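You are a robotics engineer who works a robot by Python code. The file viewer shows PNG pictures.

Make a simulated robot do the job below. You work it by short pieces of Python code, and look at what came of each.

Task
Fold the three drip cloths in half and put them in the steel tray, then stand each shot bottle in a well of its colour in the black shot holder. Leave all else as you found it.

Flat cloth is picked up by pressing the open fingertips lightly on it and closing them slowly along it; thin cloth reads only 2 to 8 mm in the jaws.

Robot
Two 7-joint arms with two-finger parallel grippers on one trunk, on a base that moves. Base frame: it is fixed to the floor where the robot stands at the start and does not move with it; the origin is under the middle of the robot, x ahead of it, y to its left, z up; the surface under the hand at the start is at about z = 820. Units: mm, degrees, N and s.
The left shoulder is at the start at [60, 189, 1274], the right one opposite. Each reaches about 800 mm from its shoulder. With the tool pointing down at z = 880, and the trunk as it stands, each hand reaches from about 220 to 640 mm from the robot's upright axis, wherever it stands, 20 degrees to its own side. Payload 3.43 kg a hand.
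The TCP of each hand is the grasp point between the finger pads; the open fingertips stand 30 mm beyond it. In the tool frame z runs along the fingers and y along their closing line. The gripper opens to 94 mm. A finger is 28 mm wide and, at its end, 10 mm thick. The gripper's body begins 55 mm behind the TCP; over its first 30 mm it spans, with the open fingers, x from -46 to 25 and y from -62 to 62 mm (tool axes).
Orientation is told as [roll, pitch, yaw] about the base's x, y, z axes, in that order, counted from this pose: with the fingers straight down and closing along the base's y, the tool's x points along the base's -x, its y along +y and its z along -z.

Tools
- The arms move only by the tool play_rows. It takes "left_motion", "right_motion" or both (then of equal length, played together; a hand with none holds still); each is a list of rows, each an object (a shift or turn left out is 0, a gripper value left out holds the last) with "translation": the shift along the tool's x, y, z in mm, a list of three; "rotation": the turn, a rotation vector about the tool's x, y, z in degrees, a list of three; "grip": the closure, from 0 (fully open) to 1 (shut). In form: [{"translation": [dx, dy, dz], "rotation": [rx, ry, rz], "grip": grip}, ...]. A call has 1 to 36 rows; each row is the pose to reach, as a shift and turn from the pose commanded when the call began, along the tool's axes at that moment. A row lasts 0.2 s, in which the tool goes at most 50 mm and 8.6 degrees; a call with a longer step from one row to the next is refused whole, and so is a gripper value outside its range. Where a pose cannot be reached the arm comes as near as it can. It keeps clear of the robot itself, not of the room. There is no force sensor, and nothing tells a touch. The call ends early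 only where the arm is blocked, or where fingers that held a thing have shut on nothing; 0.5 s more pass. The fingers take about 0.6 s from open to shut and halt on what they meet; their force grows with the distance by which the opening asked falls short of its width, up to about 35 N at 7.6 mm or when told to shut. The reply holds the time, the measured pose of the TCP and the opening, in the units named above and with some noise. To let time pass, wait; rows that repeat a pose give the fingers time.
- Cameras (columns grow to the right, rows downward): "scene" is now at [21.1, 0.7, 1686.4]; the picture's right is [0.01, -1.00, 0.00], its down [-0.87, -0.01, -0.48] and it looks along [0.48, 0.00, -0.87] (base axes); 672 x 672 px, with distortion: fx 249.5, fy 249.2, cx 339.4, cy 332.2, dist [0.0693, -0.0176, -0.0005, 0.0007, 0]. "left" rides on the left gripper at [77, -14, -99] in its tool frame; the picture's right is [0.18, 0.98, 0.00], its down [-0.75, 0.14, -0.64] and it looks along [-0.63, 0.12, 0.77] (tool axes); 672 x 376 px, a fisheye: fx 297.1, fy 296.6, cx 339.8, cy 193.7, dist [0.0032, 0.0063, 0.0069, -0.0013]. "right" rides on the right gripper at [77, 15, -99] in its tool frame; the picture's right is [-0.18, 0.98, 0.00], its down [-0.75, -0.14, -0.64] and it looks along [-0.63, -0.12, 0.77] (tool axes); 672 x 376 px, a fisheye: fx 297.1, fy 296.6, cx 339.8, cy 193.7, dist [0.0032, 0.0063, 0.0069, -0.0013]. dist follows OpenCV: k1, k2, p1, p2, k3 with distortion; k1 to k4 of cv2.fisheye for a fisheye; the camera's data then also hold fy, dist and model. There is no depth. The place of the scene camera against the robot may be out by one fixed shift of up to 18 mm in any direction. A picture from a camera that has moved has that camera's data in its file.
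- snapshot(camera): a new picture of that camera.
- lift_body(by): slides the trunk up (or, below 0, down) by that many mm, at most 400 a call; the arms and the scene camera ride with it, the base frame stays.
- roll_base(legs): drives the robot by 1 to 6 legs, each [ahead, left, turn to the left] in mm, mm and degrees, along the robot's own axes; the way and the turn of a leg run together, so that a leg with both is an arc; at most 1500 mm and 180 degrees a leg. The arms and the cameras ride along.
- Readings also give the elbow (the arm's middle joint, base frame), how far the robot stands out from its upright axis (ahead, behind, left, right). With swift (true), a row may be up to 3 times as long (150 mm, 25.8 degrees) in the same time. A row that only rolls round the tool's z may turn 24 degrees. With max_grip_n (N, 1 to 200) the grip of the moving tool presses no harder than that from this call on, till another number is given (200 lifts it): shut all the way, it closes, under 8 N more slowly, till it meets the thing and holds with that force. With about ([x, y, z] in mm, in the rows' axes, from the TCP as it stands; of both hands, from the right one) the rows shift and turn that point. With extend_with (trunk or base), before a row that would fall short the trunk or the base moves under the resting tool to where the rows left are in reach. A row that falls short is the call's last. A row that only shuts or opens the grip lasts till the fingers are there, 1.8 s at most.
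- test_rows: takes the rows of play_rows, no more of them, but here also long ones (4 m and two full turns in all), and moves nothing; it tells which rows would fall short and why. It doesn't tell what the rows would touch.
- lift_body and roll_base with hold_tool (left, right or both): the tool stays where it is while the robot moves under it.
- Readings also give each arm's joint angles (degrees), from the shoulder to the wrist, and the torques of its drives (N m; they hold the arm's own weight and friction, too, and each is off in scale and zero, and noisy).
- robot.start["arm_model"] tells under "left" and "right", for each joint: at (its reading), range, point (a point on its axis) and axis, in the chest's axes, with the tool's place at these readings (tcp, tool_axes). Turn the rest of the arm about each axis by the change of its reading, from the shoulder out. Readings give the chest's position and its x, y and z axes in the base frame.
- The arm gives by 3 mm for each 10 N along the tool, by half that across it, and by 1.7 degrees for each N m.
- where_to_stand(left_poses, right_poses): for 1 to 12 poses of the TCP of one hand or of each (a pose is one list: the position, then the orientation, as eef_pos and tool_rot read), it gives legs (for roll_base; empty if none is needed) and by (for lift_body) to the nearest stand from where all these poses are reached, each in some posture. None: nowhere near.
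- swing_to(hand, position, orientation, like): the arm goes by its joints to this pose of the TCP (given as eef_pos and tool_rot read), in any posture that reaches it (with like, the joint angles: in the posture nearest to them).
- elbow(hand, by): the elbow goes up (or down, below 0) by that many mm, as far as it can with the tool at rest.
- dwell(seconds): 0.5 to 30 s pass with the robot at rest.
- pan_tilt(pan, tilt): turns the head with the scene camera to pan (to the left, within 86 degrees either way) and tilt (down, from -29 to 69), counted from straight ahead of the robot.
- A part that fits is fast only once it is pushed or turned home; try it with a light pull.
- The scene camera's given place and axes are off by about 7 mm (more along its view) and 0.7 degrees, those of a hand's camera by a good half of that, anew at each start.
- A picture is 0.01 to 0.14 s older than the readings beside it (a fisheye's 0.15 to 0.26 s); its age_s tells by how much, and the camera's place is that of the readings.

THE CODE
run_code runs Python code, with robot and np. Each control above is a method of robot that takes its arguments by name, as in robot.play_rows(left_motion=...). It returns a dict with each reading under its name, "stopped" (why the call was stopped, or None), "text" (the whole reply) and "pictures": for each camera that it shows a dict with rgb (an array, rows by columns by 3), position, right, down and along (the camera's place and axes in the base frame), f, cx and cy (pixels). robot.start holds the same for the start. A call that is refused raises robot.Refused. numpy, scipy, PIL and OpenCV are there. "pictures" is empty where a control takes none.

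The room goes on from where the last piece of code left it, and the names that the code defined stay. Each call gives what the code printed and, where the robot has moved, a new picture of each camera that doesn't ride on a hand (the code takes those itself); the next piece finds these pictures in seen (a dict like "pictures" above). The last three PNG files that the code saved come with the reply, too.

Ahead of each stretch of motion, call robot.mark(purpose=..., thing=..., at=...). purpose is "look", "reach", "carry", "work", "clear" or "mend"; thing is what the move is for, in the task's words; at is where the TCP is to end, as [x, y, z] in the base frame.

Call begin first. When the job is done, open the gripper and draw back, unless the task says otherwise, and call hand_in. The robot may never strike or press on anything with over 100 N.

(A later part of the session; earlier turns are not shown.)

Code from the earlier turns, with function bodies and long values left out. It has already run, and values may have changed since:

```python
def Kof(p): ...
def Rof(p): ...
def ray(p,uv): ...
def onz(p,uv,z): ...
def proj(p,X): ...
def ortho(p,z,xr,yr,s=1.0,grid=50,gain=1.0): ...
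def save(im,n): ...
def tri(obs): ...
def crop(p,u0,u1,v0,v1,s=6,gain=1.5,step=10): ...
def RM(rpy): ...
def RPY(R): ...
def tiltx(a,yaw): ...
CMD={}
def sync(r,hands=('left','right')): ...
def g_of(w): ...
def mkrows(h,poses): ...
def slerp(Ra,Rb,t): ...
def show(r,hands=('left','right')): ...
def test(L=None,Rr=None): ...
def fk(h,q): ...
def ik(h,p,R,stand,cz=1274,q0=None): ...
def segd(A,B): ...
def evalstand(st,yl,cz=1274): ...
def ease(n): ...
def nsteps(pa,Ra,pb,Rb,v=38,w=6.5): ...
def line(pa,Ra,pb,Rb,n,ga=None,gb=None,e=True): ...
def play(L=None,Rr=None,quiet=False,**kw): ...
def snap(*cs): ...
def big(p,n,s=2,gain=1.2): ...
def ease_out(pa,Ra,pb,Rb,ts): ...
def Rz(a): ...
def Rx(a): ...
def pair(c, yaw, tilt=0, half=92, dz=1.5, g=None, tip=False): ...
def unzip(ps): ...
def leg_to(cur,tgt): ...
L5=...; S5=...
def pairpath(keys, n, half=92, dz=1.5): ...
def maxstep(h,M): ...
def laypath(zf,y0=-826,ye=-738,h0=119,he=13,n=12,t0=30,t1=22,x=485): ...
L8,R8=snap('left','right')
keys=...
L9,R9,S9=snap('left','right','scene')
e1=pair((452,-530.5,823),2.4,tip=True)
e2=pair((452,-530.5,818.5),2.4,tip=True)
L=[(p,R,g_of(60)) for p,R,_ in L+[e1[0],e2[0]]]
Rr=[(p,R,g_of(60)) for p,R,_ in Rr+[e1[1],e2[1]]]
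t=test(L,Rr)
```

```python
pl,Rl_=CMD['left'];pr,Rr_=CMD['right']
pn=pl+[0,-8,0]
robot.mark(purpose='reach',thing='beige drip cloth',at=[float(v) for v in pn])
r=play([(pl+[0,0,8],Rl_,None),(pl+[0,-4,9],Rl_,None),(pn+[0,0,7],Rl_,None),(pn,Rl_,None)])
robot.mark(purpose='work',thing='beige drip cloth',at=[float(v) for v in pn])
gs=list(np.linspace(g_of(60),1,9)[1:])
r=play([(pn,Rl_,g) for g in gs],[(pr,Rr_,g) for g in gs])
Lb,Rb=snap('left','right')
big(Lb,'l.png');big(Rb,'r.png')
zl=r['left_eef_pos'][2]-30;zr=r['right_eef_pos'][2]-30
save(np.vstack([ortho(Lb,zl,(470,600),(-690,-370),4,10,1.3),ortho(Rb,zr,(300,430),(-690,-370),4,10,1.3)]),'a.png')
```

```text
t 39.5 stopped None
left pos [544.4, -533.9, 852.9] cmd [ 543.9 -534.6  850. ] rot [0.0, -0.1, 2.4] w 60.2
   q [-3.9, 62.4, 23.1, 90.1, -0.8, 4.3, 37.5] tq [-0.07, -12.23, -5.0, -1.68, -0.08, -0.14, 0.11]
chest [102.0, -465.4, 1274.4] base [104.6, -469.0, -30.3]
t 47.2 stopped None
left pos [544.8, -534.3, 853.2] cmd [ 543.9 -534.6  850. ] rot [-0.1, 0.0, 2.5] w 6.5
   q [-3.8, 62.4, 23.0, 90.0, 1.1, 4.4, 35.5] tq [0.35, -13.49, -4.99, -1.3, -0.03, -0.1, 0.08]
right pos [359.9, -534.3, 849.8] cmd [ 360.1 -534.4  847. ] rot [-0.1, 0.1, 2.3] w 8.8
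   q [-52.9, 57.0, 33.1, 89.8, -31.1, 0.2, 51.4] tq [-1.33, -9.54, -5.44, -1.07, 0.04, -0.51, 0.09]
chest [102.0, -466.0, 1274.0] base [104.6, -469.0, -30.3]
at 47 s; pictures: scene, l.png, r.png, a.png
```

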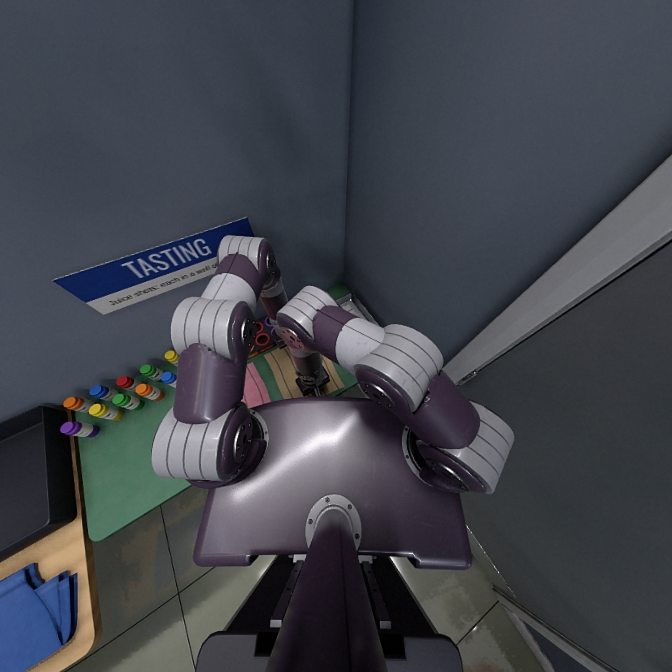

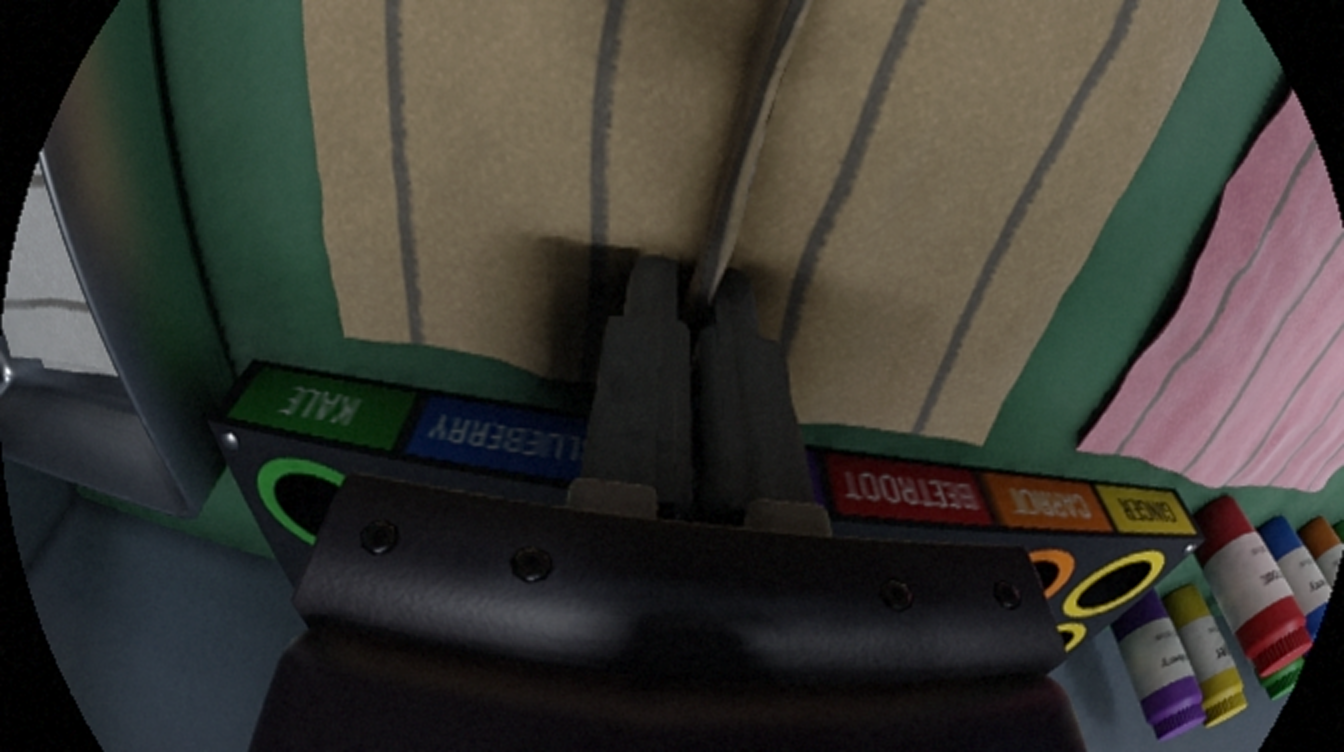

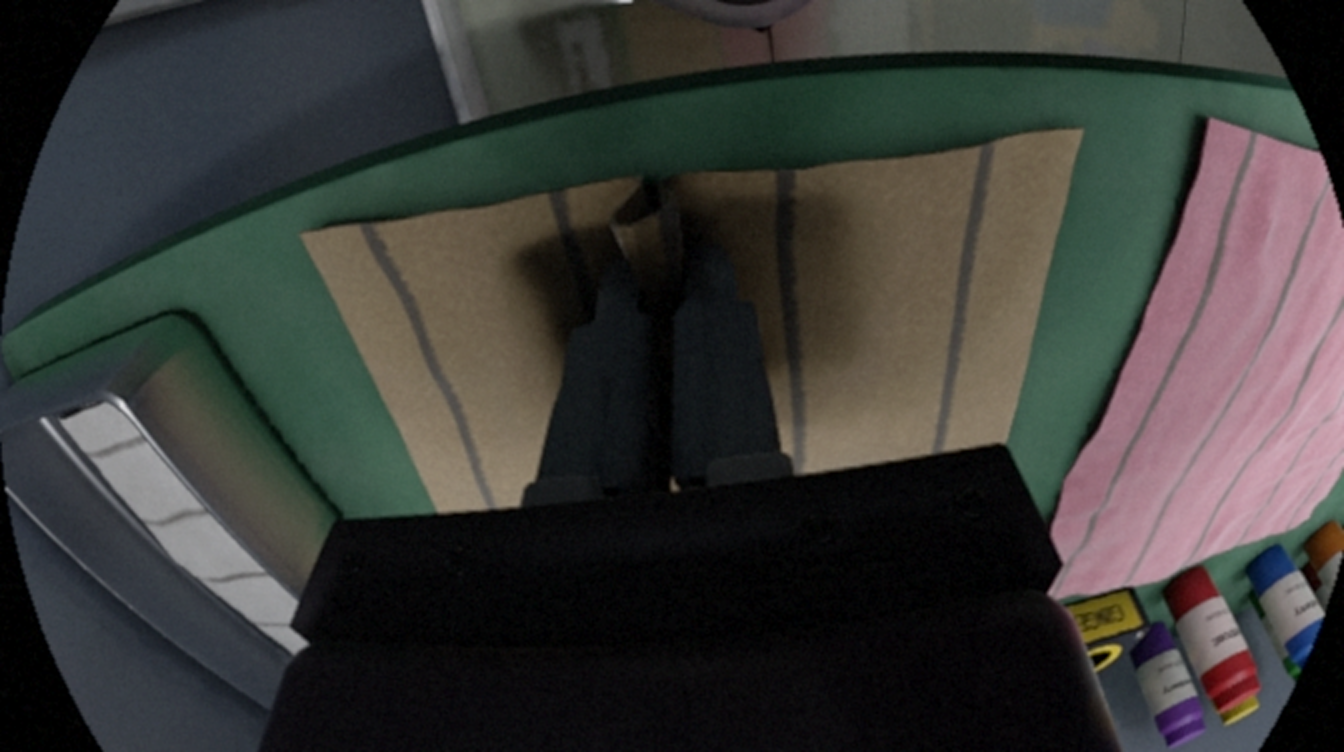

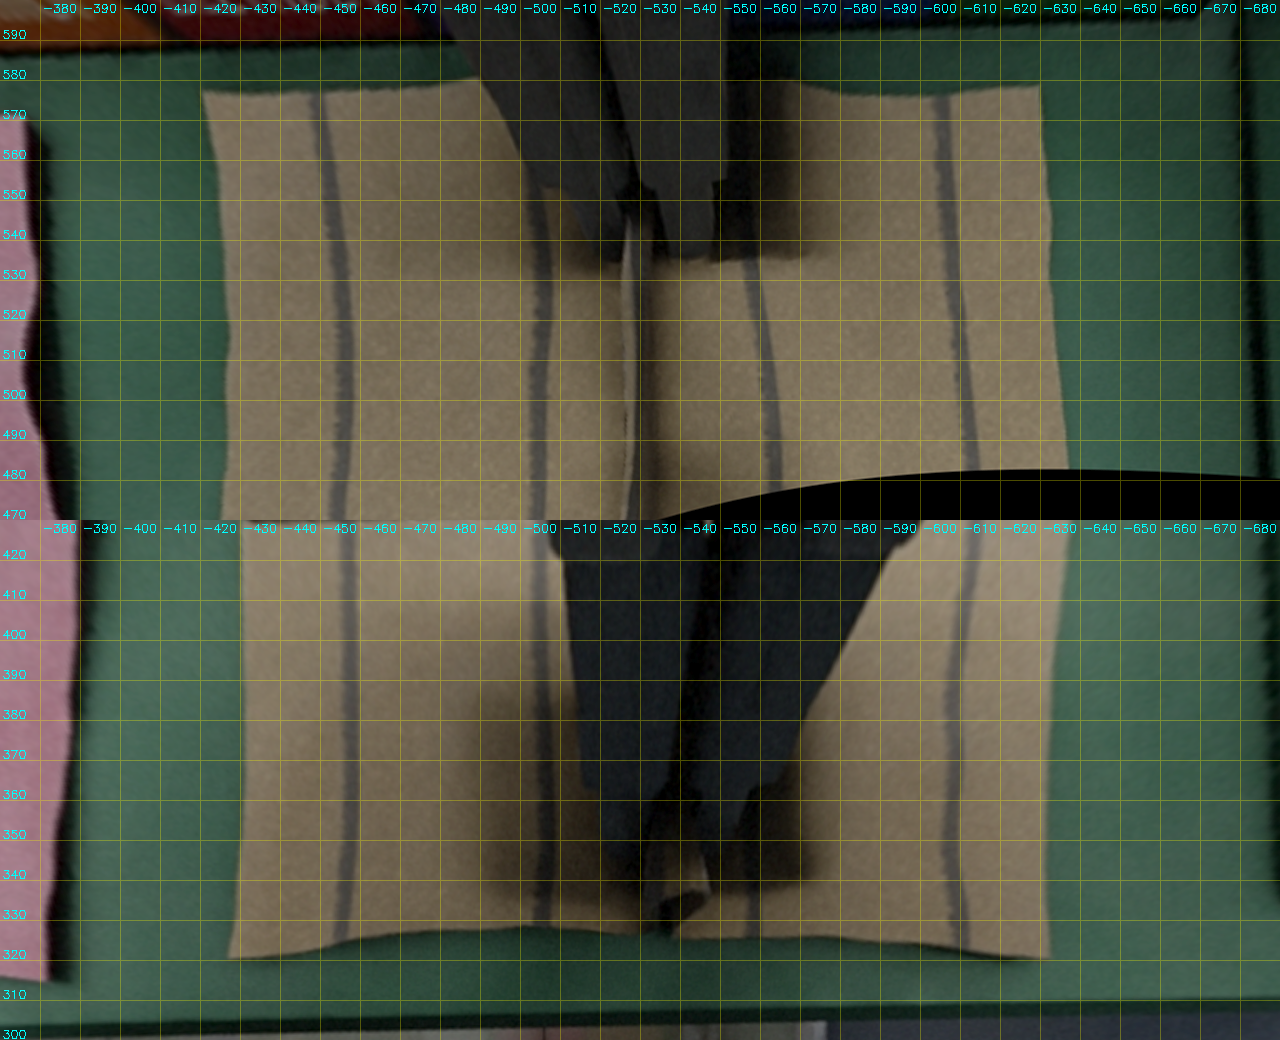

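```python
c=(CMD['left'][0]+CMD['right'][0])/2; d=CMD['left'][0]-CMD['right'][0]; yaw0=np.degrees(np.arctan2(d[1],d[0])); print(c,yaw0)
L,Rr=pairpath([(0,c[0],c[1],c[2]-30,yaw0,0),(1,c[0],c[1],900,yaw0,0),(1.6,c[0]+1,c[1]-6,955,yaw0,0),(2.4,462,-600,995,1,4),(3.4,474,-720,992,2,16),(4.2,481,-800,968,2,26),(4.8,482,-830,944,2,30)],22)
# hands keep their own yaw at first
L=[(p,slerp(CMD['left'][1],R,min(1,(i+1)/8)) if i<8 else R,g) for i,(p,R,g) in enumerate(L)]
Rr=[(p,slerp(CMD['right'][1],R,min(1,(i+1)/8)) if i<8 else R,g) for i,(p,R,g) in enumerate(Rr)]
print(maxstep('left',L),maxstep('right',Rr))
t=test(L,Rr)
if 'every row' in t['text']:
    robot.mark(purpose='work',thing='beige drip cloth',at=[float(v) for v in L[7][0]])
    r=play(L[:8],Rr[:8])
    if not r['stopped'] and min(r['left_gripper_width'],r['right_gripper_width'])>1.5:
        robot.mark(purpose='carry',thing='beige drip cloth',at=[float(v) for v in L[-1][0]])
        r=play(L[8:],Rr[8:])
    Lc,Rc_,Sc=snap('left','right','scene')
    big(Lc,'l.png');big(Rc_,'r.png',gain=1.5)
    save(np.hstack([ortho(Lc,835,(320,660),(-880,-660),3,20,1.5),ortho(Rc_,835,(320,660),(-880,-660),3,20,1.5)]),'a.png')
```

```text
[ 452.  -534.5  848.5] -0.09190316129852381
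(np.float64(32.0), np.float64(3.6)) (np.float64(33.1), np.float64(3.6))
right hand would fall short: row 8 (row 8: the arm would meet the robot's body; short by 14.0 mm and 0.0 degrees; another posture of the arm reaches the last pose; with extend_with the robot looks for a place from which the rows are in reach)
at 47 s; pictures: scene
```

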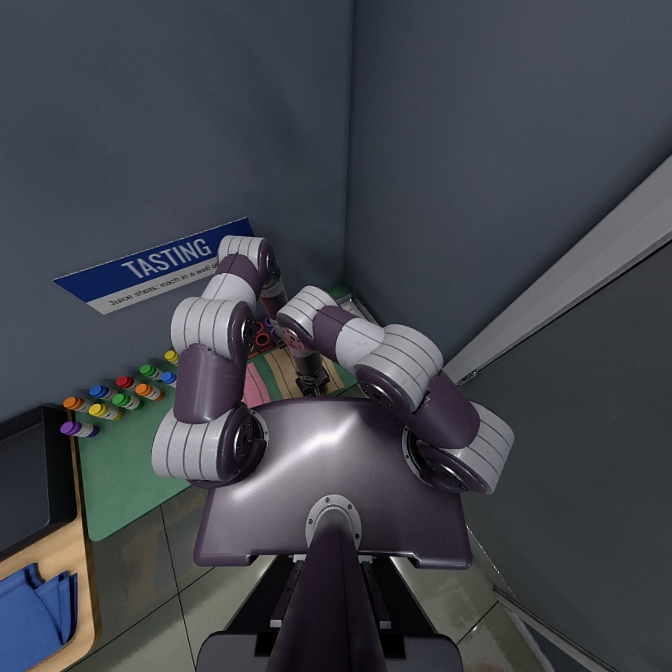

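```python
def variant(k2,k3):
    L,Rr=pairpath([(0,c[0],c[1],c[2]-30,yaw0,0),(1,c[0]+2,c[1]-1,895,yaw0,0),(1.5,)+k2+(yaw0,0),(2.2,)+k3+(0.5,3),(3.2,475,-705,990,2,14),(4.1,481,-795,970,2,26),(4.7,482,-830,944,2,30)],22)
    L=[(p,slerp(CMD['left'][1],R,min(1,(i+1)/8)) if i<8 else R,g) for i,(p,R,g) in enumerate(L)]
    Rr=[(p,slerp(CMD['right'][1],R,min(1,(i+1)/8)) if i<8 else R,g) for i,(p,R,g) in enumerate(Rr)]
    print(k2,k3,maxstep('left',L),maxstep('right',Rr))
    return L,Rr,test(L,Rr)
for k2,k3 in [((457,-552,934),(465,-612,972)),((459,-560,930),(466,-625,970)),((460,-570,926),(468,-635,970))]:
    L,Rr,t=variant(k2,k3)
```

```text
(457, -552, 934) (465, -612, 972) (np.float64(28.1), np.float64(3.6)) (np.float64(29.0), np.float64(3.6))
every row is in reach
(459, -560, 930) (466, -625, 970) (np.float64(29.6), np.float64(3.6)) (np.float64(30.4), np.float64(3.6))
every row is in reach
(460, -570, 926) (468, -635, 970) (np.float64(30.2), np.float64(3.6)) (np.float64(30.6), np.float64(3.6))
every row is in reach
at 47 s; pictures: scene
```

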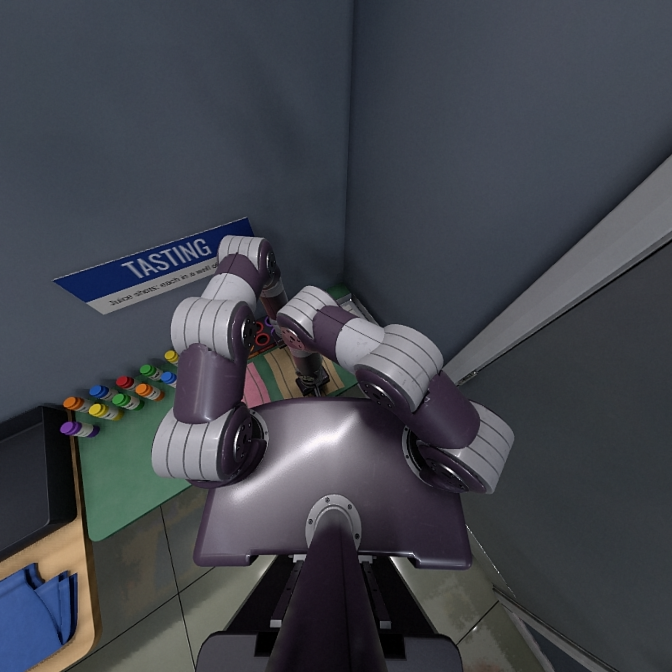

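```python
L,Rr,t=variant((457,-556,932),(464,-620,973))
if 'every row' in t['text']:
    robot.mark(purpose='work',thing='beige drip cloth',at=[float(v) for v in L[9][0]])
    r=play(L[:10],Rr[:10])
    if not r['stopped'] and min(r['left_gripper_width'],r['right_gripper_width'])>1.5:
        robot.mark(purpose='carry',thing='beige drip cloth',at=[float(v) for v in L[-1][0]])
        r=play(L[10:],Rr[10:])
    Lc,Rc_,Sc=snap('left','right','scene')
    big(Lc,'l.png');big(Rc_,'r.png',gain=1.5)
    save(np.hstack([ortho(Lc,835,(320,660),(-880,-660),3,20,1.5),ortho(Rc_,835,(320,660),(-880,-660),3,20,1.5)]),'a.png')
```

```text
(457, -556, 932) (464, -620, 973) (np.float64(29.9), np.float64(3.6)) (np.float64(30.7), np.float64(3.6))
every row is in reach
t 50.5 stopped None
left pos [555.3, -607.0, 1000.3] cmd [ 554.7 -607.2 1000.3] rot [-2.1, -0.1, 0.1] w 2.4
   q [-10.8, 43.4, 16.2, 96.6, 3.8, 22.3, 37.7] tq [0.11, -15.18, -7.87, -3.27, 0.0, -0.09, 0.05]
right pos [370.8, -607.8, 996.8] cmd [ 370.7 -608.4  997.3] rot [-2.3, 0.0, 0.3] w 8.8
   q [-41.2, 51.7, -10.1, 132.9, -21.5, 6.3, 32.0] tq [-0.66, -10.87, -5.55, -1.53, 0.0, 0.08, 0.07]
chest [103.3, -466.3, 1274.0] base [104.6, -469.0, -30.3]
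t 53.6 stopped None
left pos [573.6, -812.1, 971.3] cmd [ 573.4 -811.8  971.5] rot [-29.7, -0.1, 1.9] w 2.4
   q [-19.3, 63.9, 12.3, 67.4, 56.8, 21.5, 0.5] tq [0.44, -19.93, -9.28, -4.78, 0.17, -0.19, 0.11]
right pos [389.6, -818.2, 967.7] cmd [ 389.5 -818.2  968.5] rot [-30.0, 0.0, 1.9] w 8.8
   q [-20.7, 56.3, 2.2, 119.3, -98.0, 29.6, 85.9] tq [-0.88, -12.46, -6.26, -0.5, 0.05, 0.49, 0.06]
chest [103.7, -467.6, 1273.6] base [104.6, -469.0, -30.3]
at 54 s; pictures: scene, l.png, r.png, a.png
```

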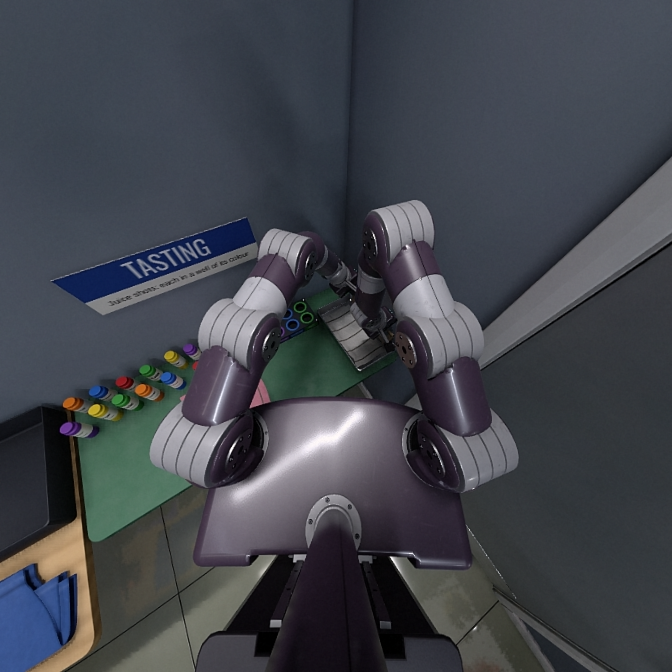

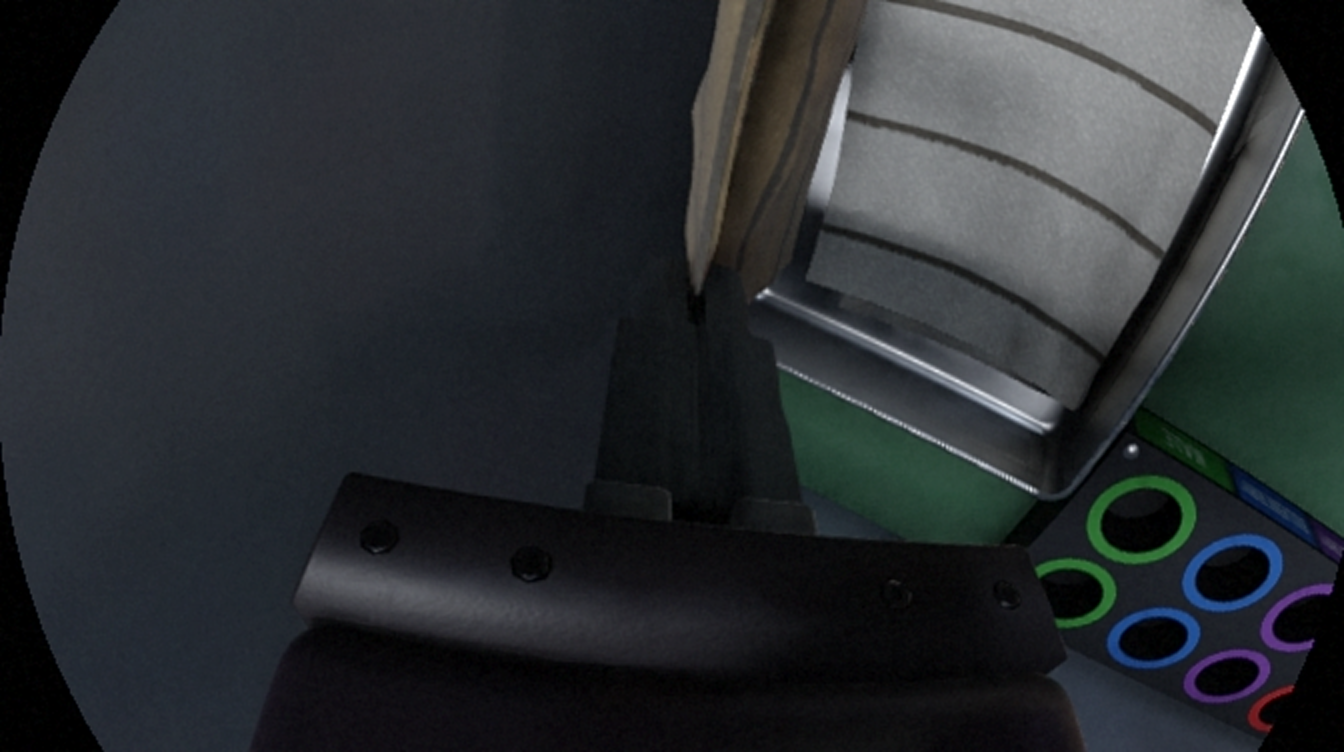

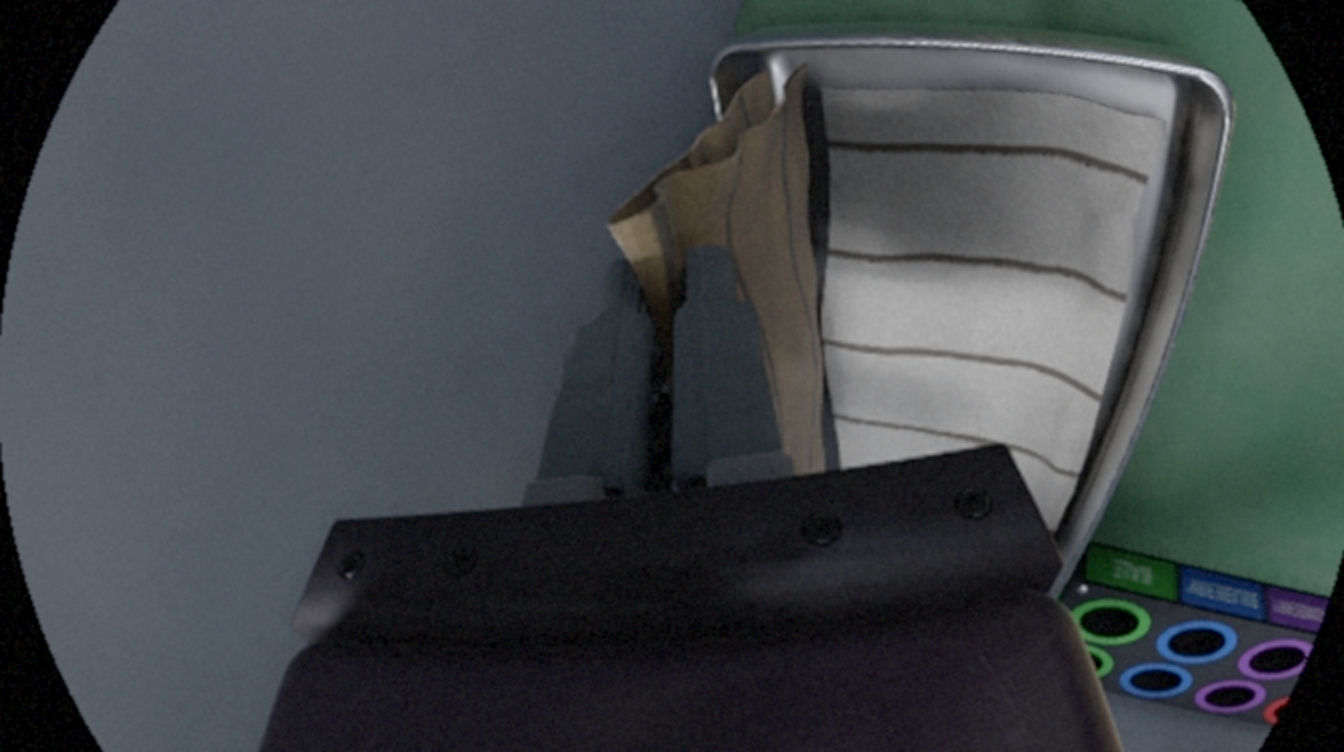

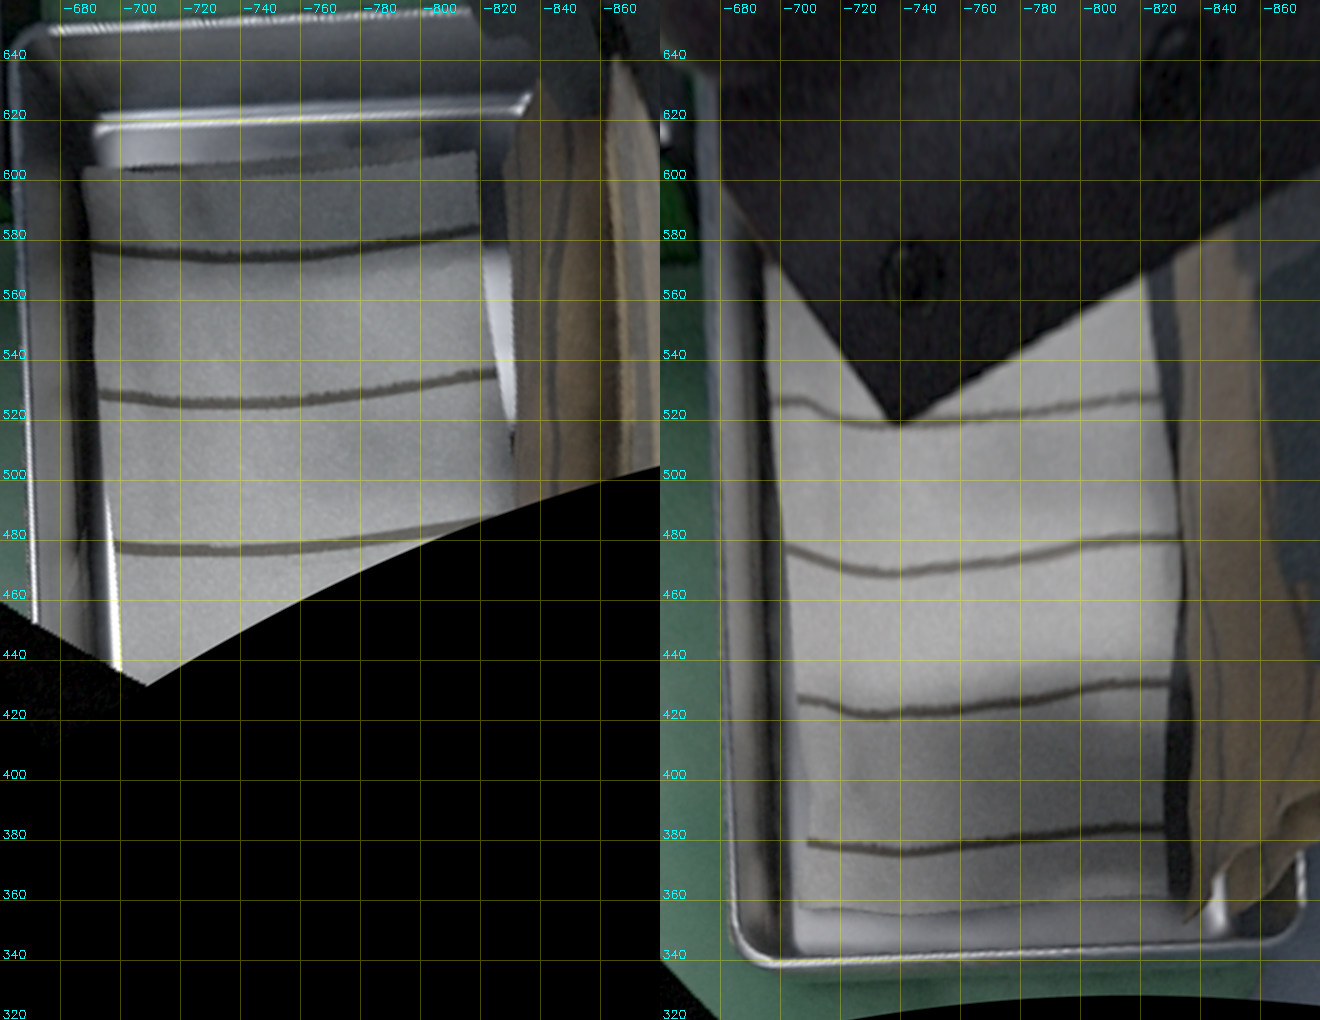

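```python
def laypath2(dz,x=483,yaw=2,ye=-729):
    K=[(-828,936),(-820,929),(-808,921),(-794,911),(-780,899),(-766,886),(-753,873),(-743,862),(-735,853),(-729,848)]
    n=len(K)
    return unzip([pair((x,-828+(y+828)*(ye+828)/99,z+dz),yaw,30-14*(i+1)/n,tip=True) for i,(y,z) in enumerate(K)])
L,Rr=laypath2(0)
t=test(L,Rr)
if 'every row' in t['text']:
    robot.mark(purpose='carry',thing='beige drip cloth',at=[float(v) for v in L[-1][0]])
    r=play(L,Rr)
    Ld,Rd=snap('left','right')
    big(Ld,'l.png');big(Rd,'r.png',gain=1.5)
    save(np.hstack([ortho(Ld,835,(320,660),(-880,-660),3,20,1.5),ortho(Rd,835,(320,660),(-880,-660),3,20,1.5)]),'a.png')
```

```text
every row is in reach
t 56.8 stopped None
left pos [575.1, -717.7, 877.8] cmd [ 574.7 -717.5  878.3] rot [-16.0, 0.0, 2.0] w 2.4
   q [-15.1, 72.0, 11.6, 71.2, 39.7, 16.9, 10.0] tq [0.19, -18.95, -8.61, -3.4, -0.05, -0.18, 0.15]
right pos [390.6, -724.0, 875.2] cmd [ 390.8 -723.9  875.3] rot [-16.1, -0.1, 1.8] w 8.8
   q [-29.1, 66.2, 9.0, 107.7, -103.4, 16.6, 100.8] tq [-0.2, -12.65, -5.81, -0.28, 0.0, 0.18, 0.06]
chest [104.0, -467.2, 1273.6] base [104.6, -469.0, -30.3]
at 57 s; pictures: scene, l.png, r.png, a.png
```

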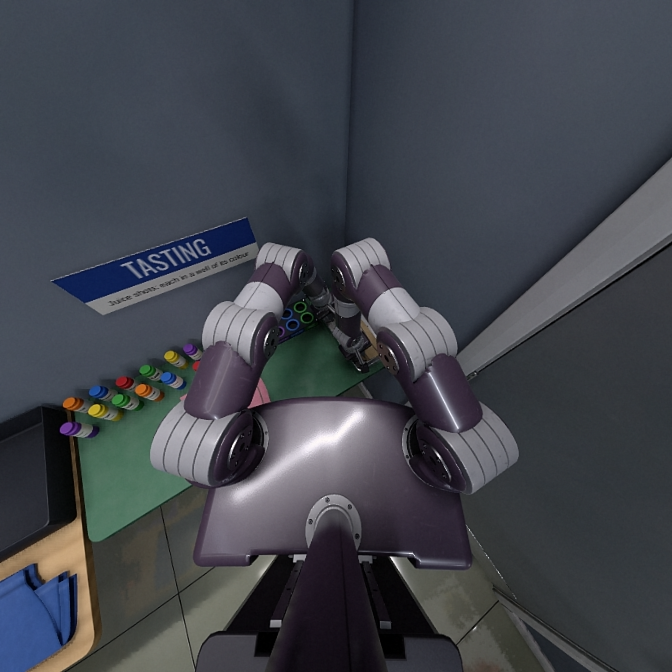

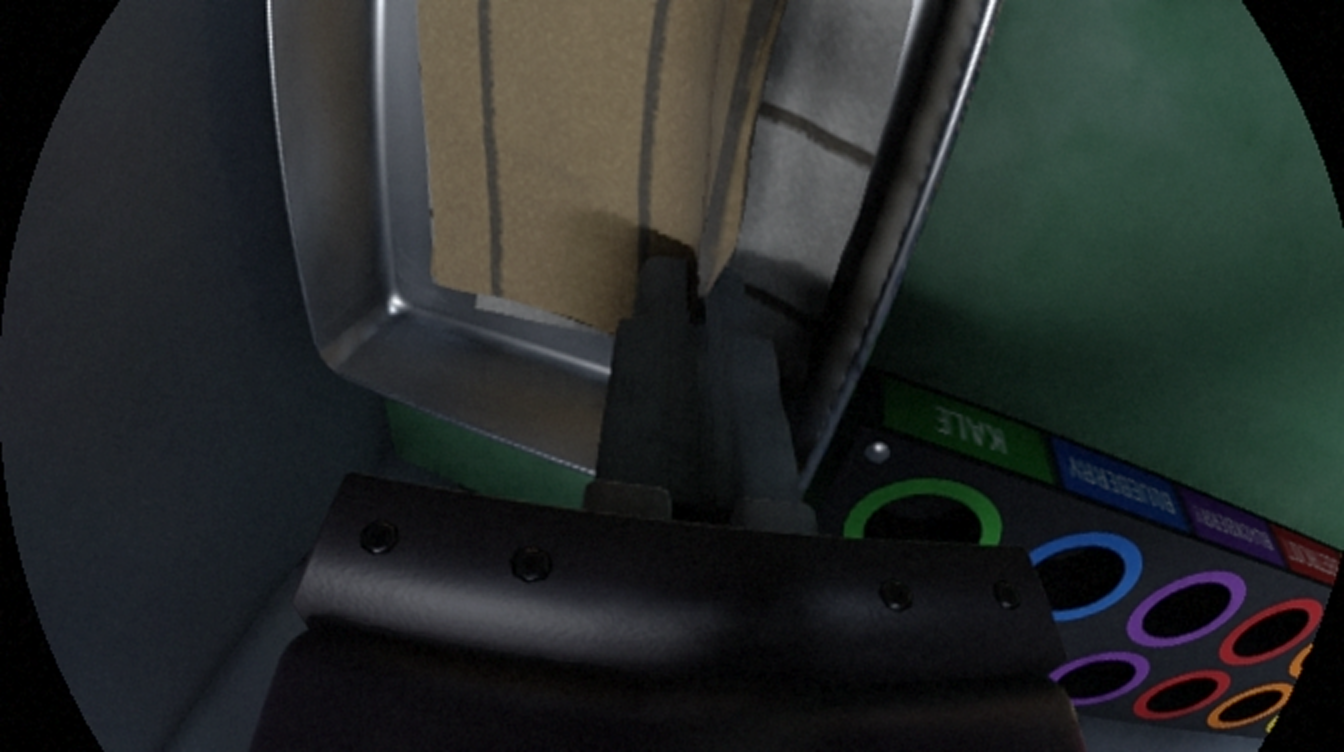

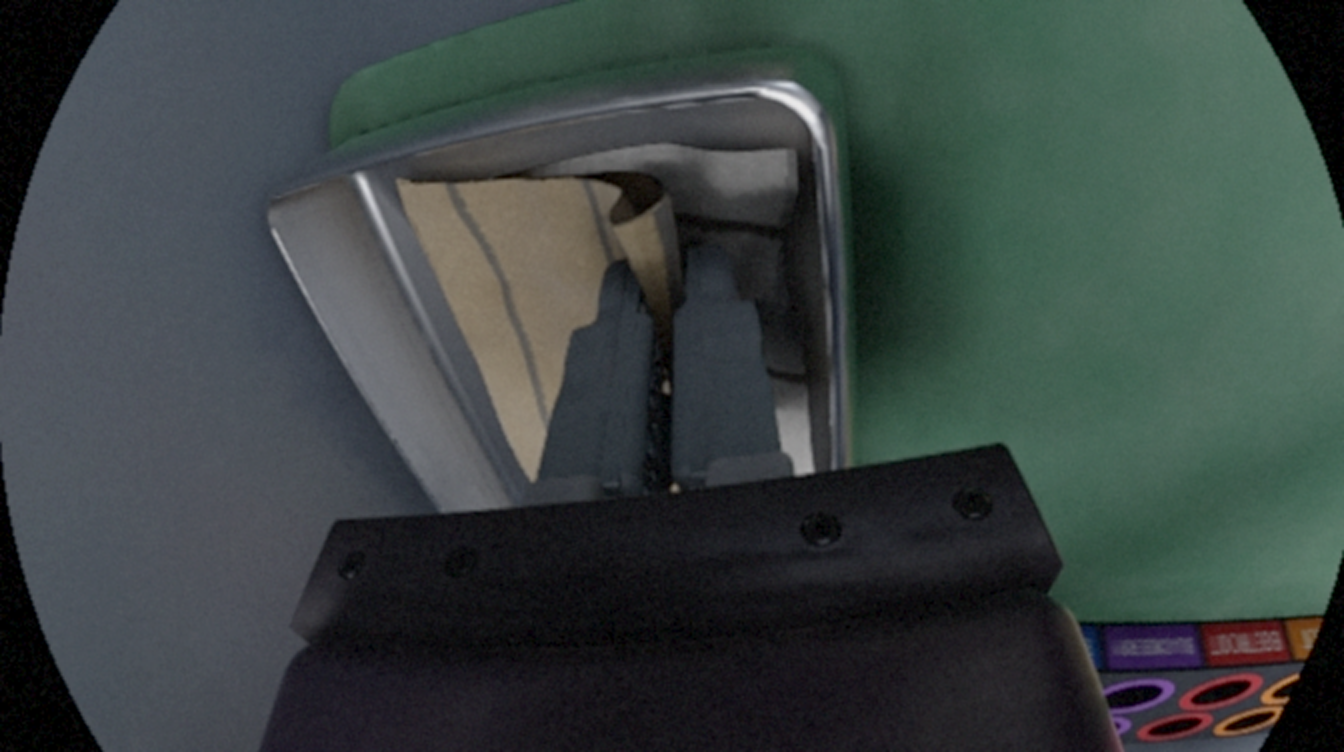

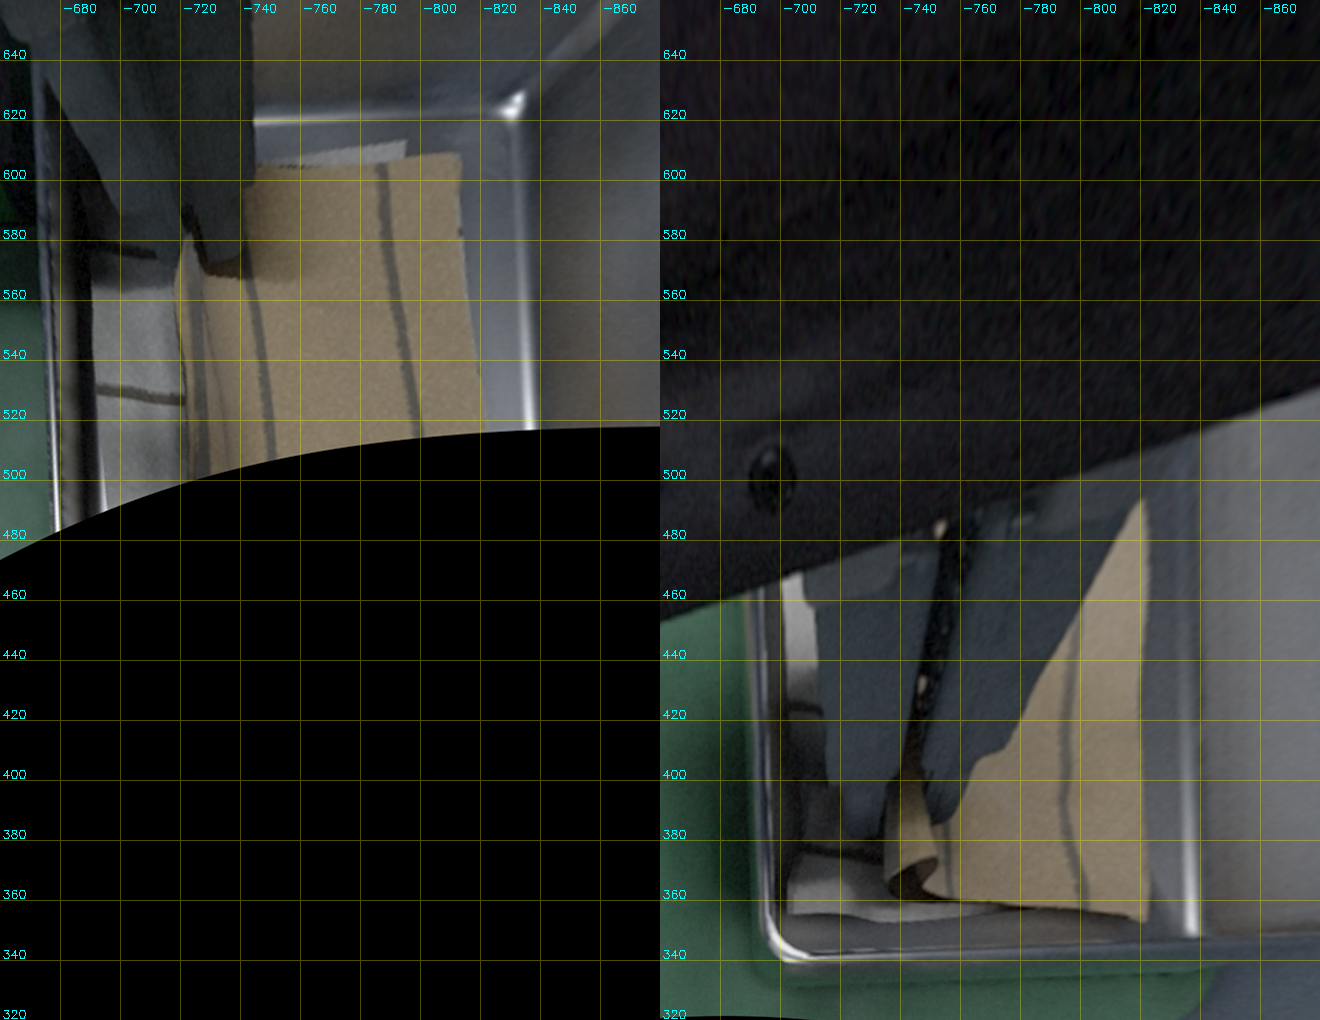

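```python
keys=[((483,-730,847),16,15),((483,-730,848),16,21),((483,-727,856),16,23),((483,-722,871),14,28),((481,-714,891),10,36),((477,-702,911),6,46),((472,-686,925),3,54)]
L,Rr=unzip([pair(c_,2,t_,g=g_of(w),tip=True) for c_,t_,w in keys])
robot.mark(purpose='clear',thing='beige drip cloth',at=[float(v) for v in L[-1][0]])
r=play(L,Rr)
Le,Re,Se=snap('left','right','scene')
big(Le,'l.png');big(Re,'r.png',gain=1.4)
save(np.hstack([ortho(Le,838,(320,660),(-880,-660),3,20,1.5),ortho(Re,838,(320,660),(-880,-660),3,20,1.5)]),'a.png')
L1_,R1_=pairpath([(0,472,-686,925,2,3),(1,466,-560,925,25,0),(2,455,-400,915,62,0),(3,446,-280,890,88,0),(3.5,445,-260,865,90,0)],16)
L2_,R2_=pairpath([(0,445,-260,865,90,0),(1,445,-260,819,90,0)],2)
L3_,R3_=pairpath([(0,445,-260,819,90,0),(1,445,-261,935,90,0),(1.6,450,-330,972,80,0),(2.8,465,-520,985,35,0),(4,475,-705,995,4,14),(4.9,481,-795,978,2,26),(5.4,482,-830,950,2,30)],18)
t=test(L1_+L2_+L3_,R1_+R2_+R3_)
```

```text
t 58.9 stopped None
left pos [564.5, -681.1, 955.8] cmd [ 563.9 -681.2  956.5] rot [-2.9, 0.0, 1.9] w 54.4
   q [-16.7, 61.3, 5.1, 84.6, 4.2, 26.7, 45.2] tq [-0.21, -18.09, -8.65, -2.94, 0.01, -0.07, 0.13]
right pos [380.0, -687.6, 953.8] cmd [ 380.  -687.6  953.5] rot [-3.2, -0.3, 1.9] w 54.1
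   q [-27.5, 56.7, -3.8, 126.2, -84.7, 3.3, 80.0] tq [-0.82, -11.96, -6.14, -1.07, 0.02, 0.04, 0.07]
chest [103.7, -467.2, 1273.6] base [104.6, -469.0, -30.3]
every row is in reach
at 59 s; pictures: scene, l.png, r.png, a.png
```

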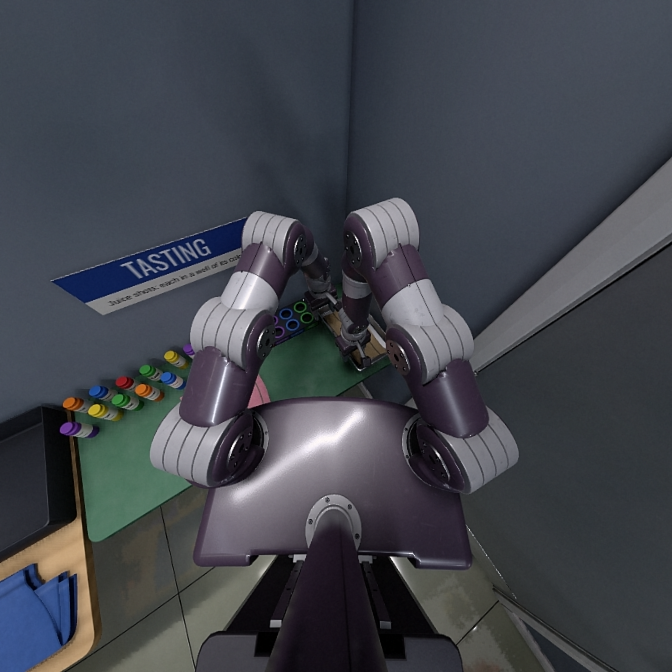

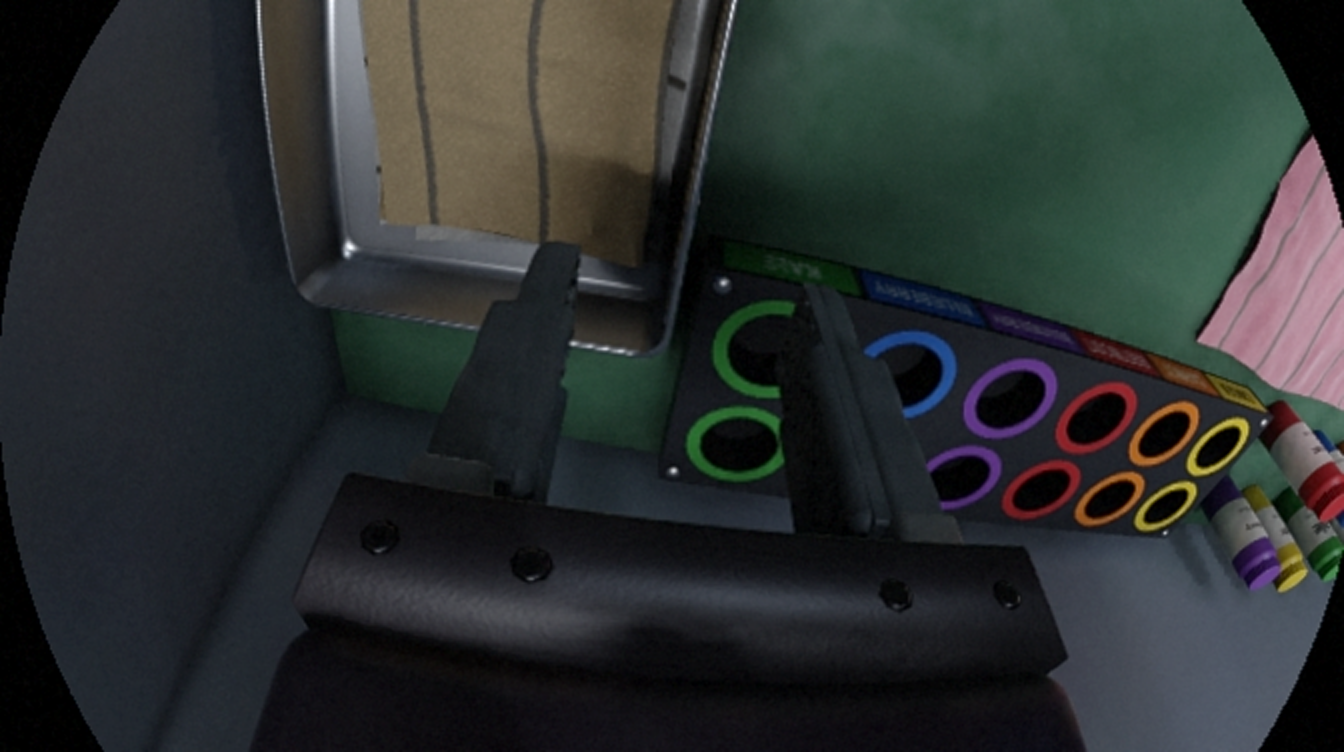

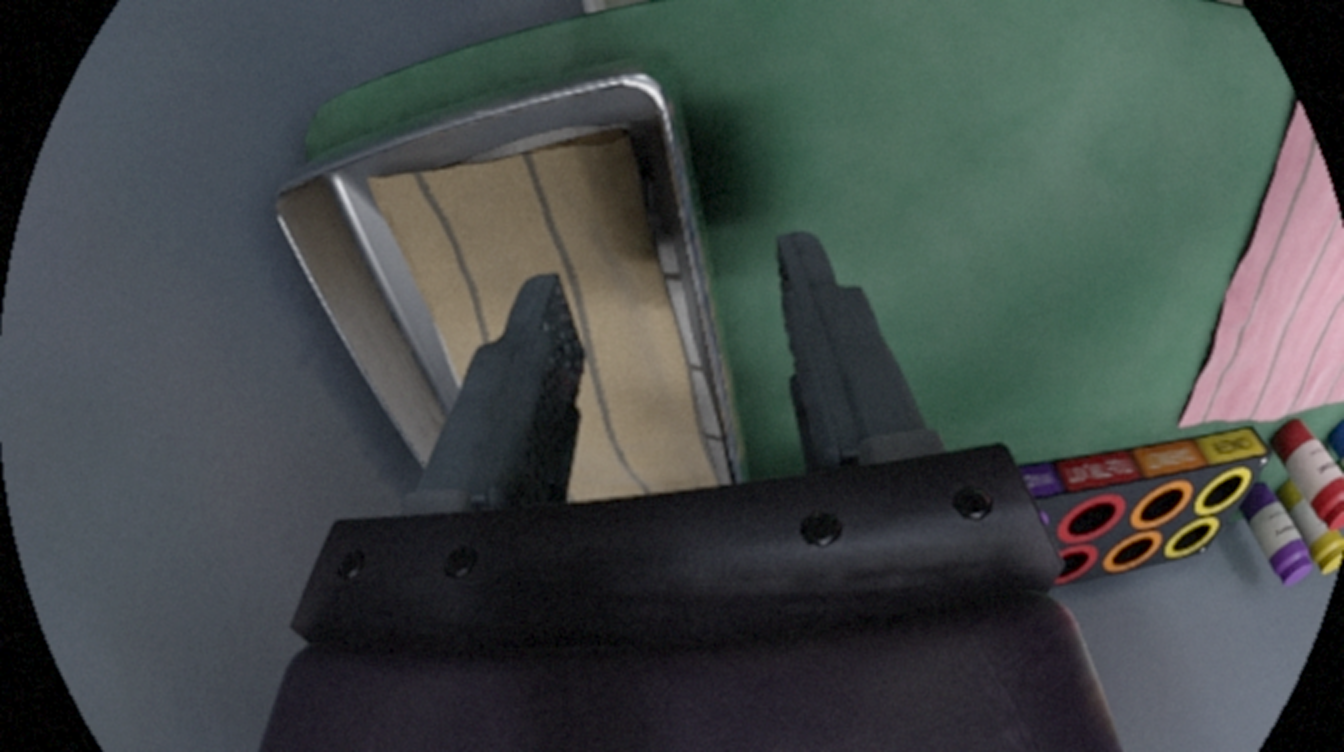

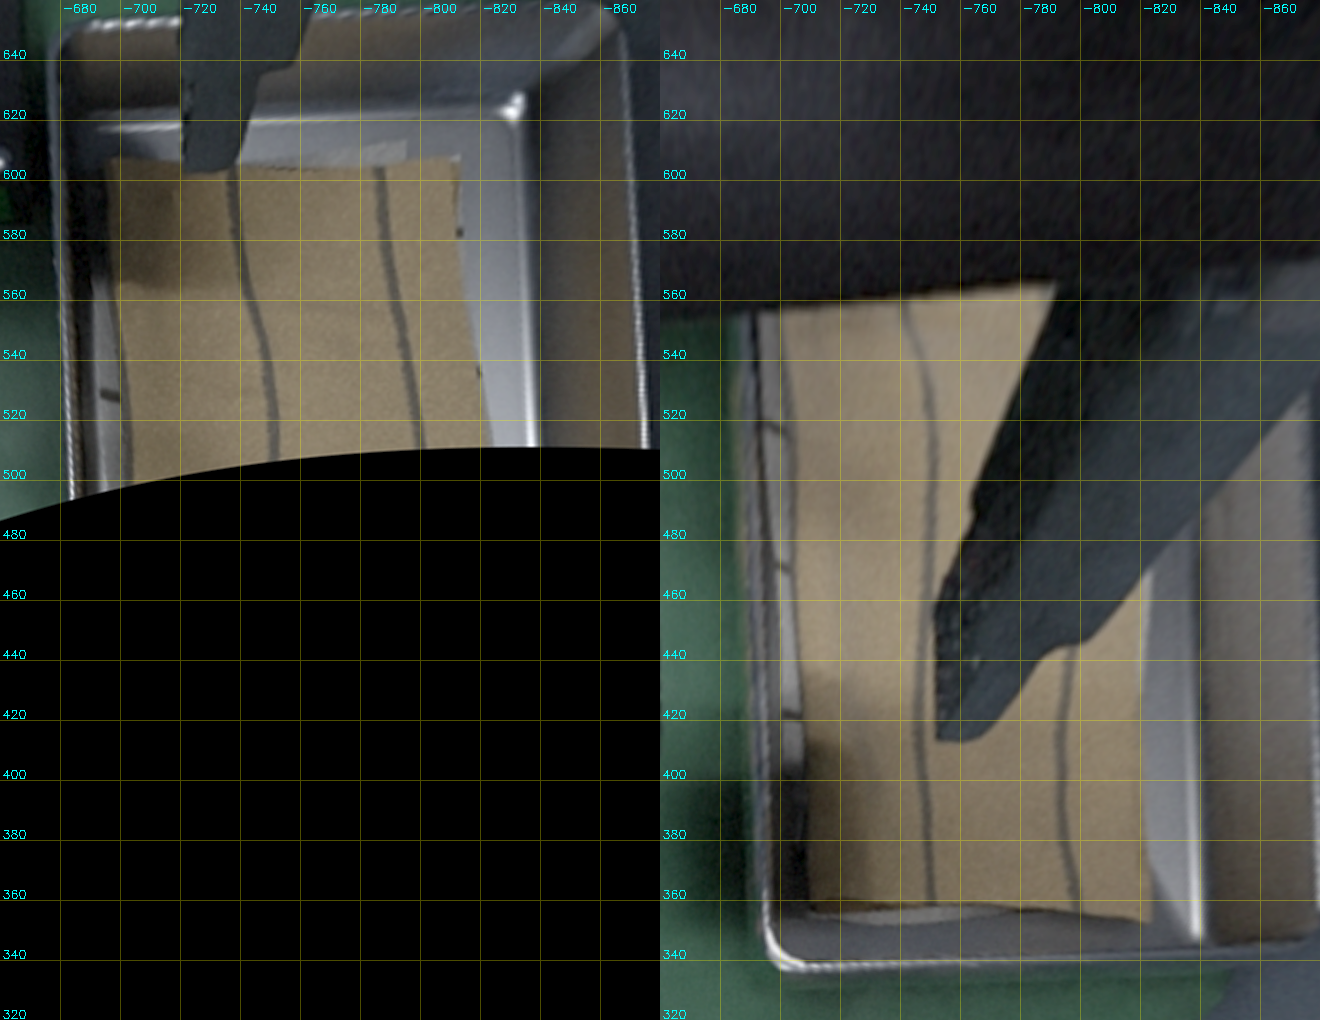

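```python
L=[(p,R,g_of(60)) for p,R,_ in L1_];Rr=[(p,R,g_of(60)) for p,R,_ in R1_]
print(maxstep('left',L),maxstep('right',Rr))
if max(maxstep('left',L)[0],maxstep('right',Rr)[0])>49 or maxstep('left',L)[1]>8.4:
    L1_,R1_=pairpath([(0,472,-686,925,2,3),(1,466,-560,925,27,0),(2,455,-415,915,60,0),(3,446,-285,890,87,0),(3.4,445,-260,860,90,0)],19)
    L=[(p,R,g_of(60)) for p,R,_ in L1_];Rr=[(p,R,g_of(60)) for p,R,_ in R1_]
    print(maxstep('left',L),maxstep('right',Rr))
t=test(L,Rr)
if 'every row' in t['text']:
    robot.mark(purpose='reach',thing='pink drip cloth',at=[float(v) for v in L[-1][0]])
    r=play(L,Rr)
    Lf,Rf,Sf=snap('left','right','scene')
    big(Lf,'l.png');big(Rf,'r.png')
    save(np.hstack([ortho(Lf,824,(300,600),(-280,-100),3,10),ortho(Rf,820,(300,600),(-420,-240),3,10)]),'a.png')
```

```text
(np.float64(59.8), np.float64(10.9)) (np.float64(35.4), np.float64(10.9))
(np.float64(43.8), np.float64(7.7)) (np.float64(28.6), np.float64(7.7))
every row is in reach
t 63.8 stopped None
left pos [445.4, -167.0, 891.0] cmd [ 445.  -168.   891.5] rot [0.1, -0.1, 90.0] w 60.2
   q [70.2, 53.1, 26.6, 114.9, 0.8, -14.7, 49.4] tq [0.11, -13.06, -4.75, 0.52, -0.03, -0.05, 0.16]
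right pos [444.5, -351.8, 887.6] cmd [ 445.  -352.   888.5] rot [0.3, 0.1, 89.9] w 59.8
   q [-68.7, 92.8, -26.5, 81.2, 0.2, 32.7, -51.7] tq [-0.56, -15.08, -9.74, -4.31, 0.04, 0.08, 0.03]
chest [103.4, -463.2, 1278.4] base [104.6, -469.0, -30.3]
at 64 s; pictures: scene, l.png, r.png, a.png
```

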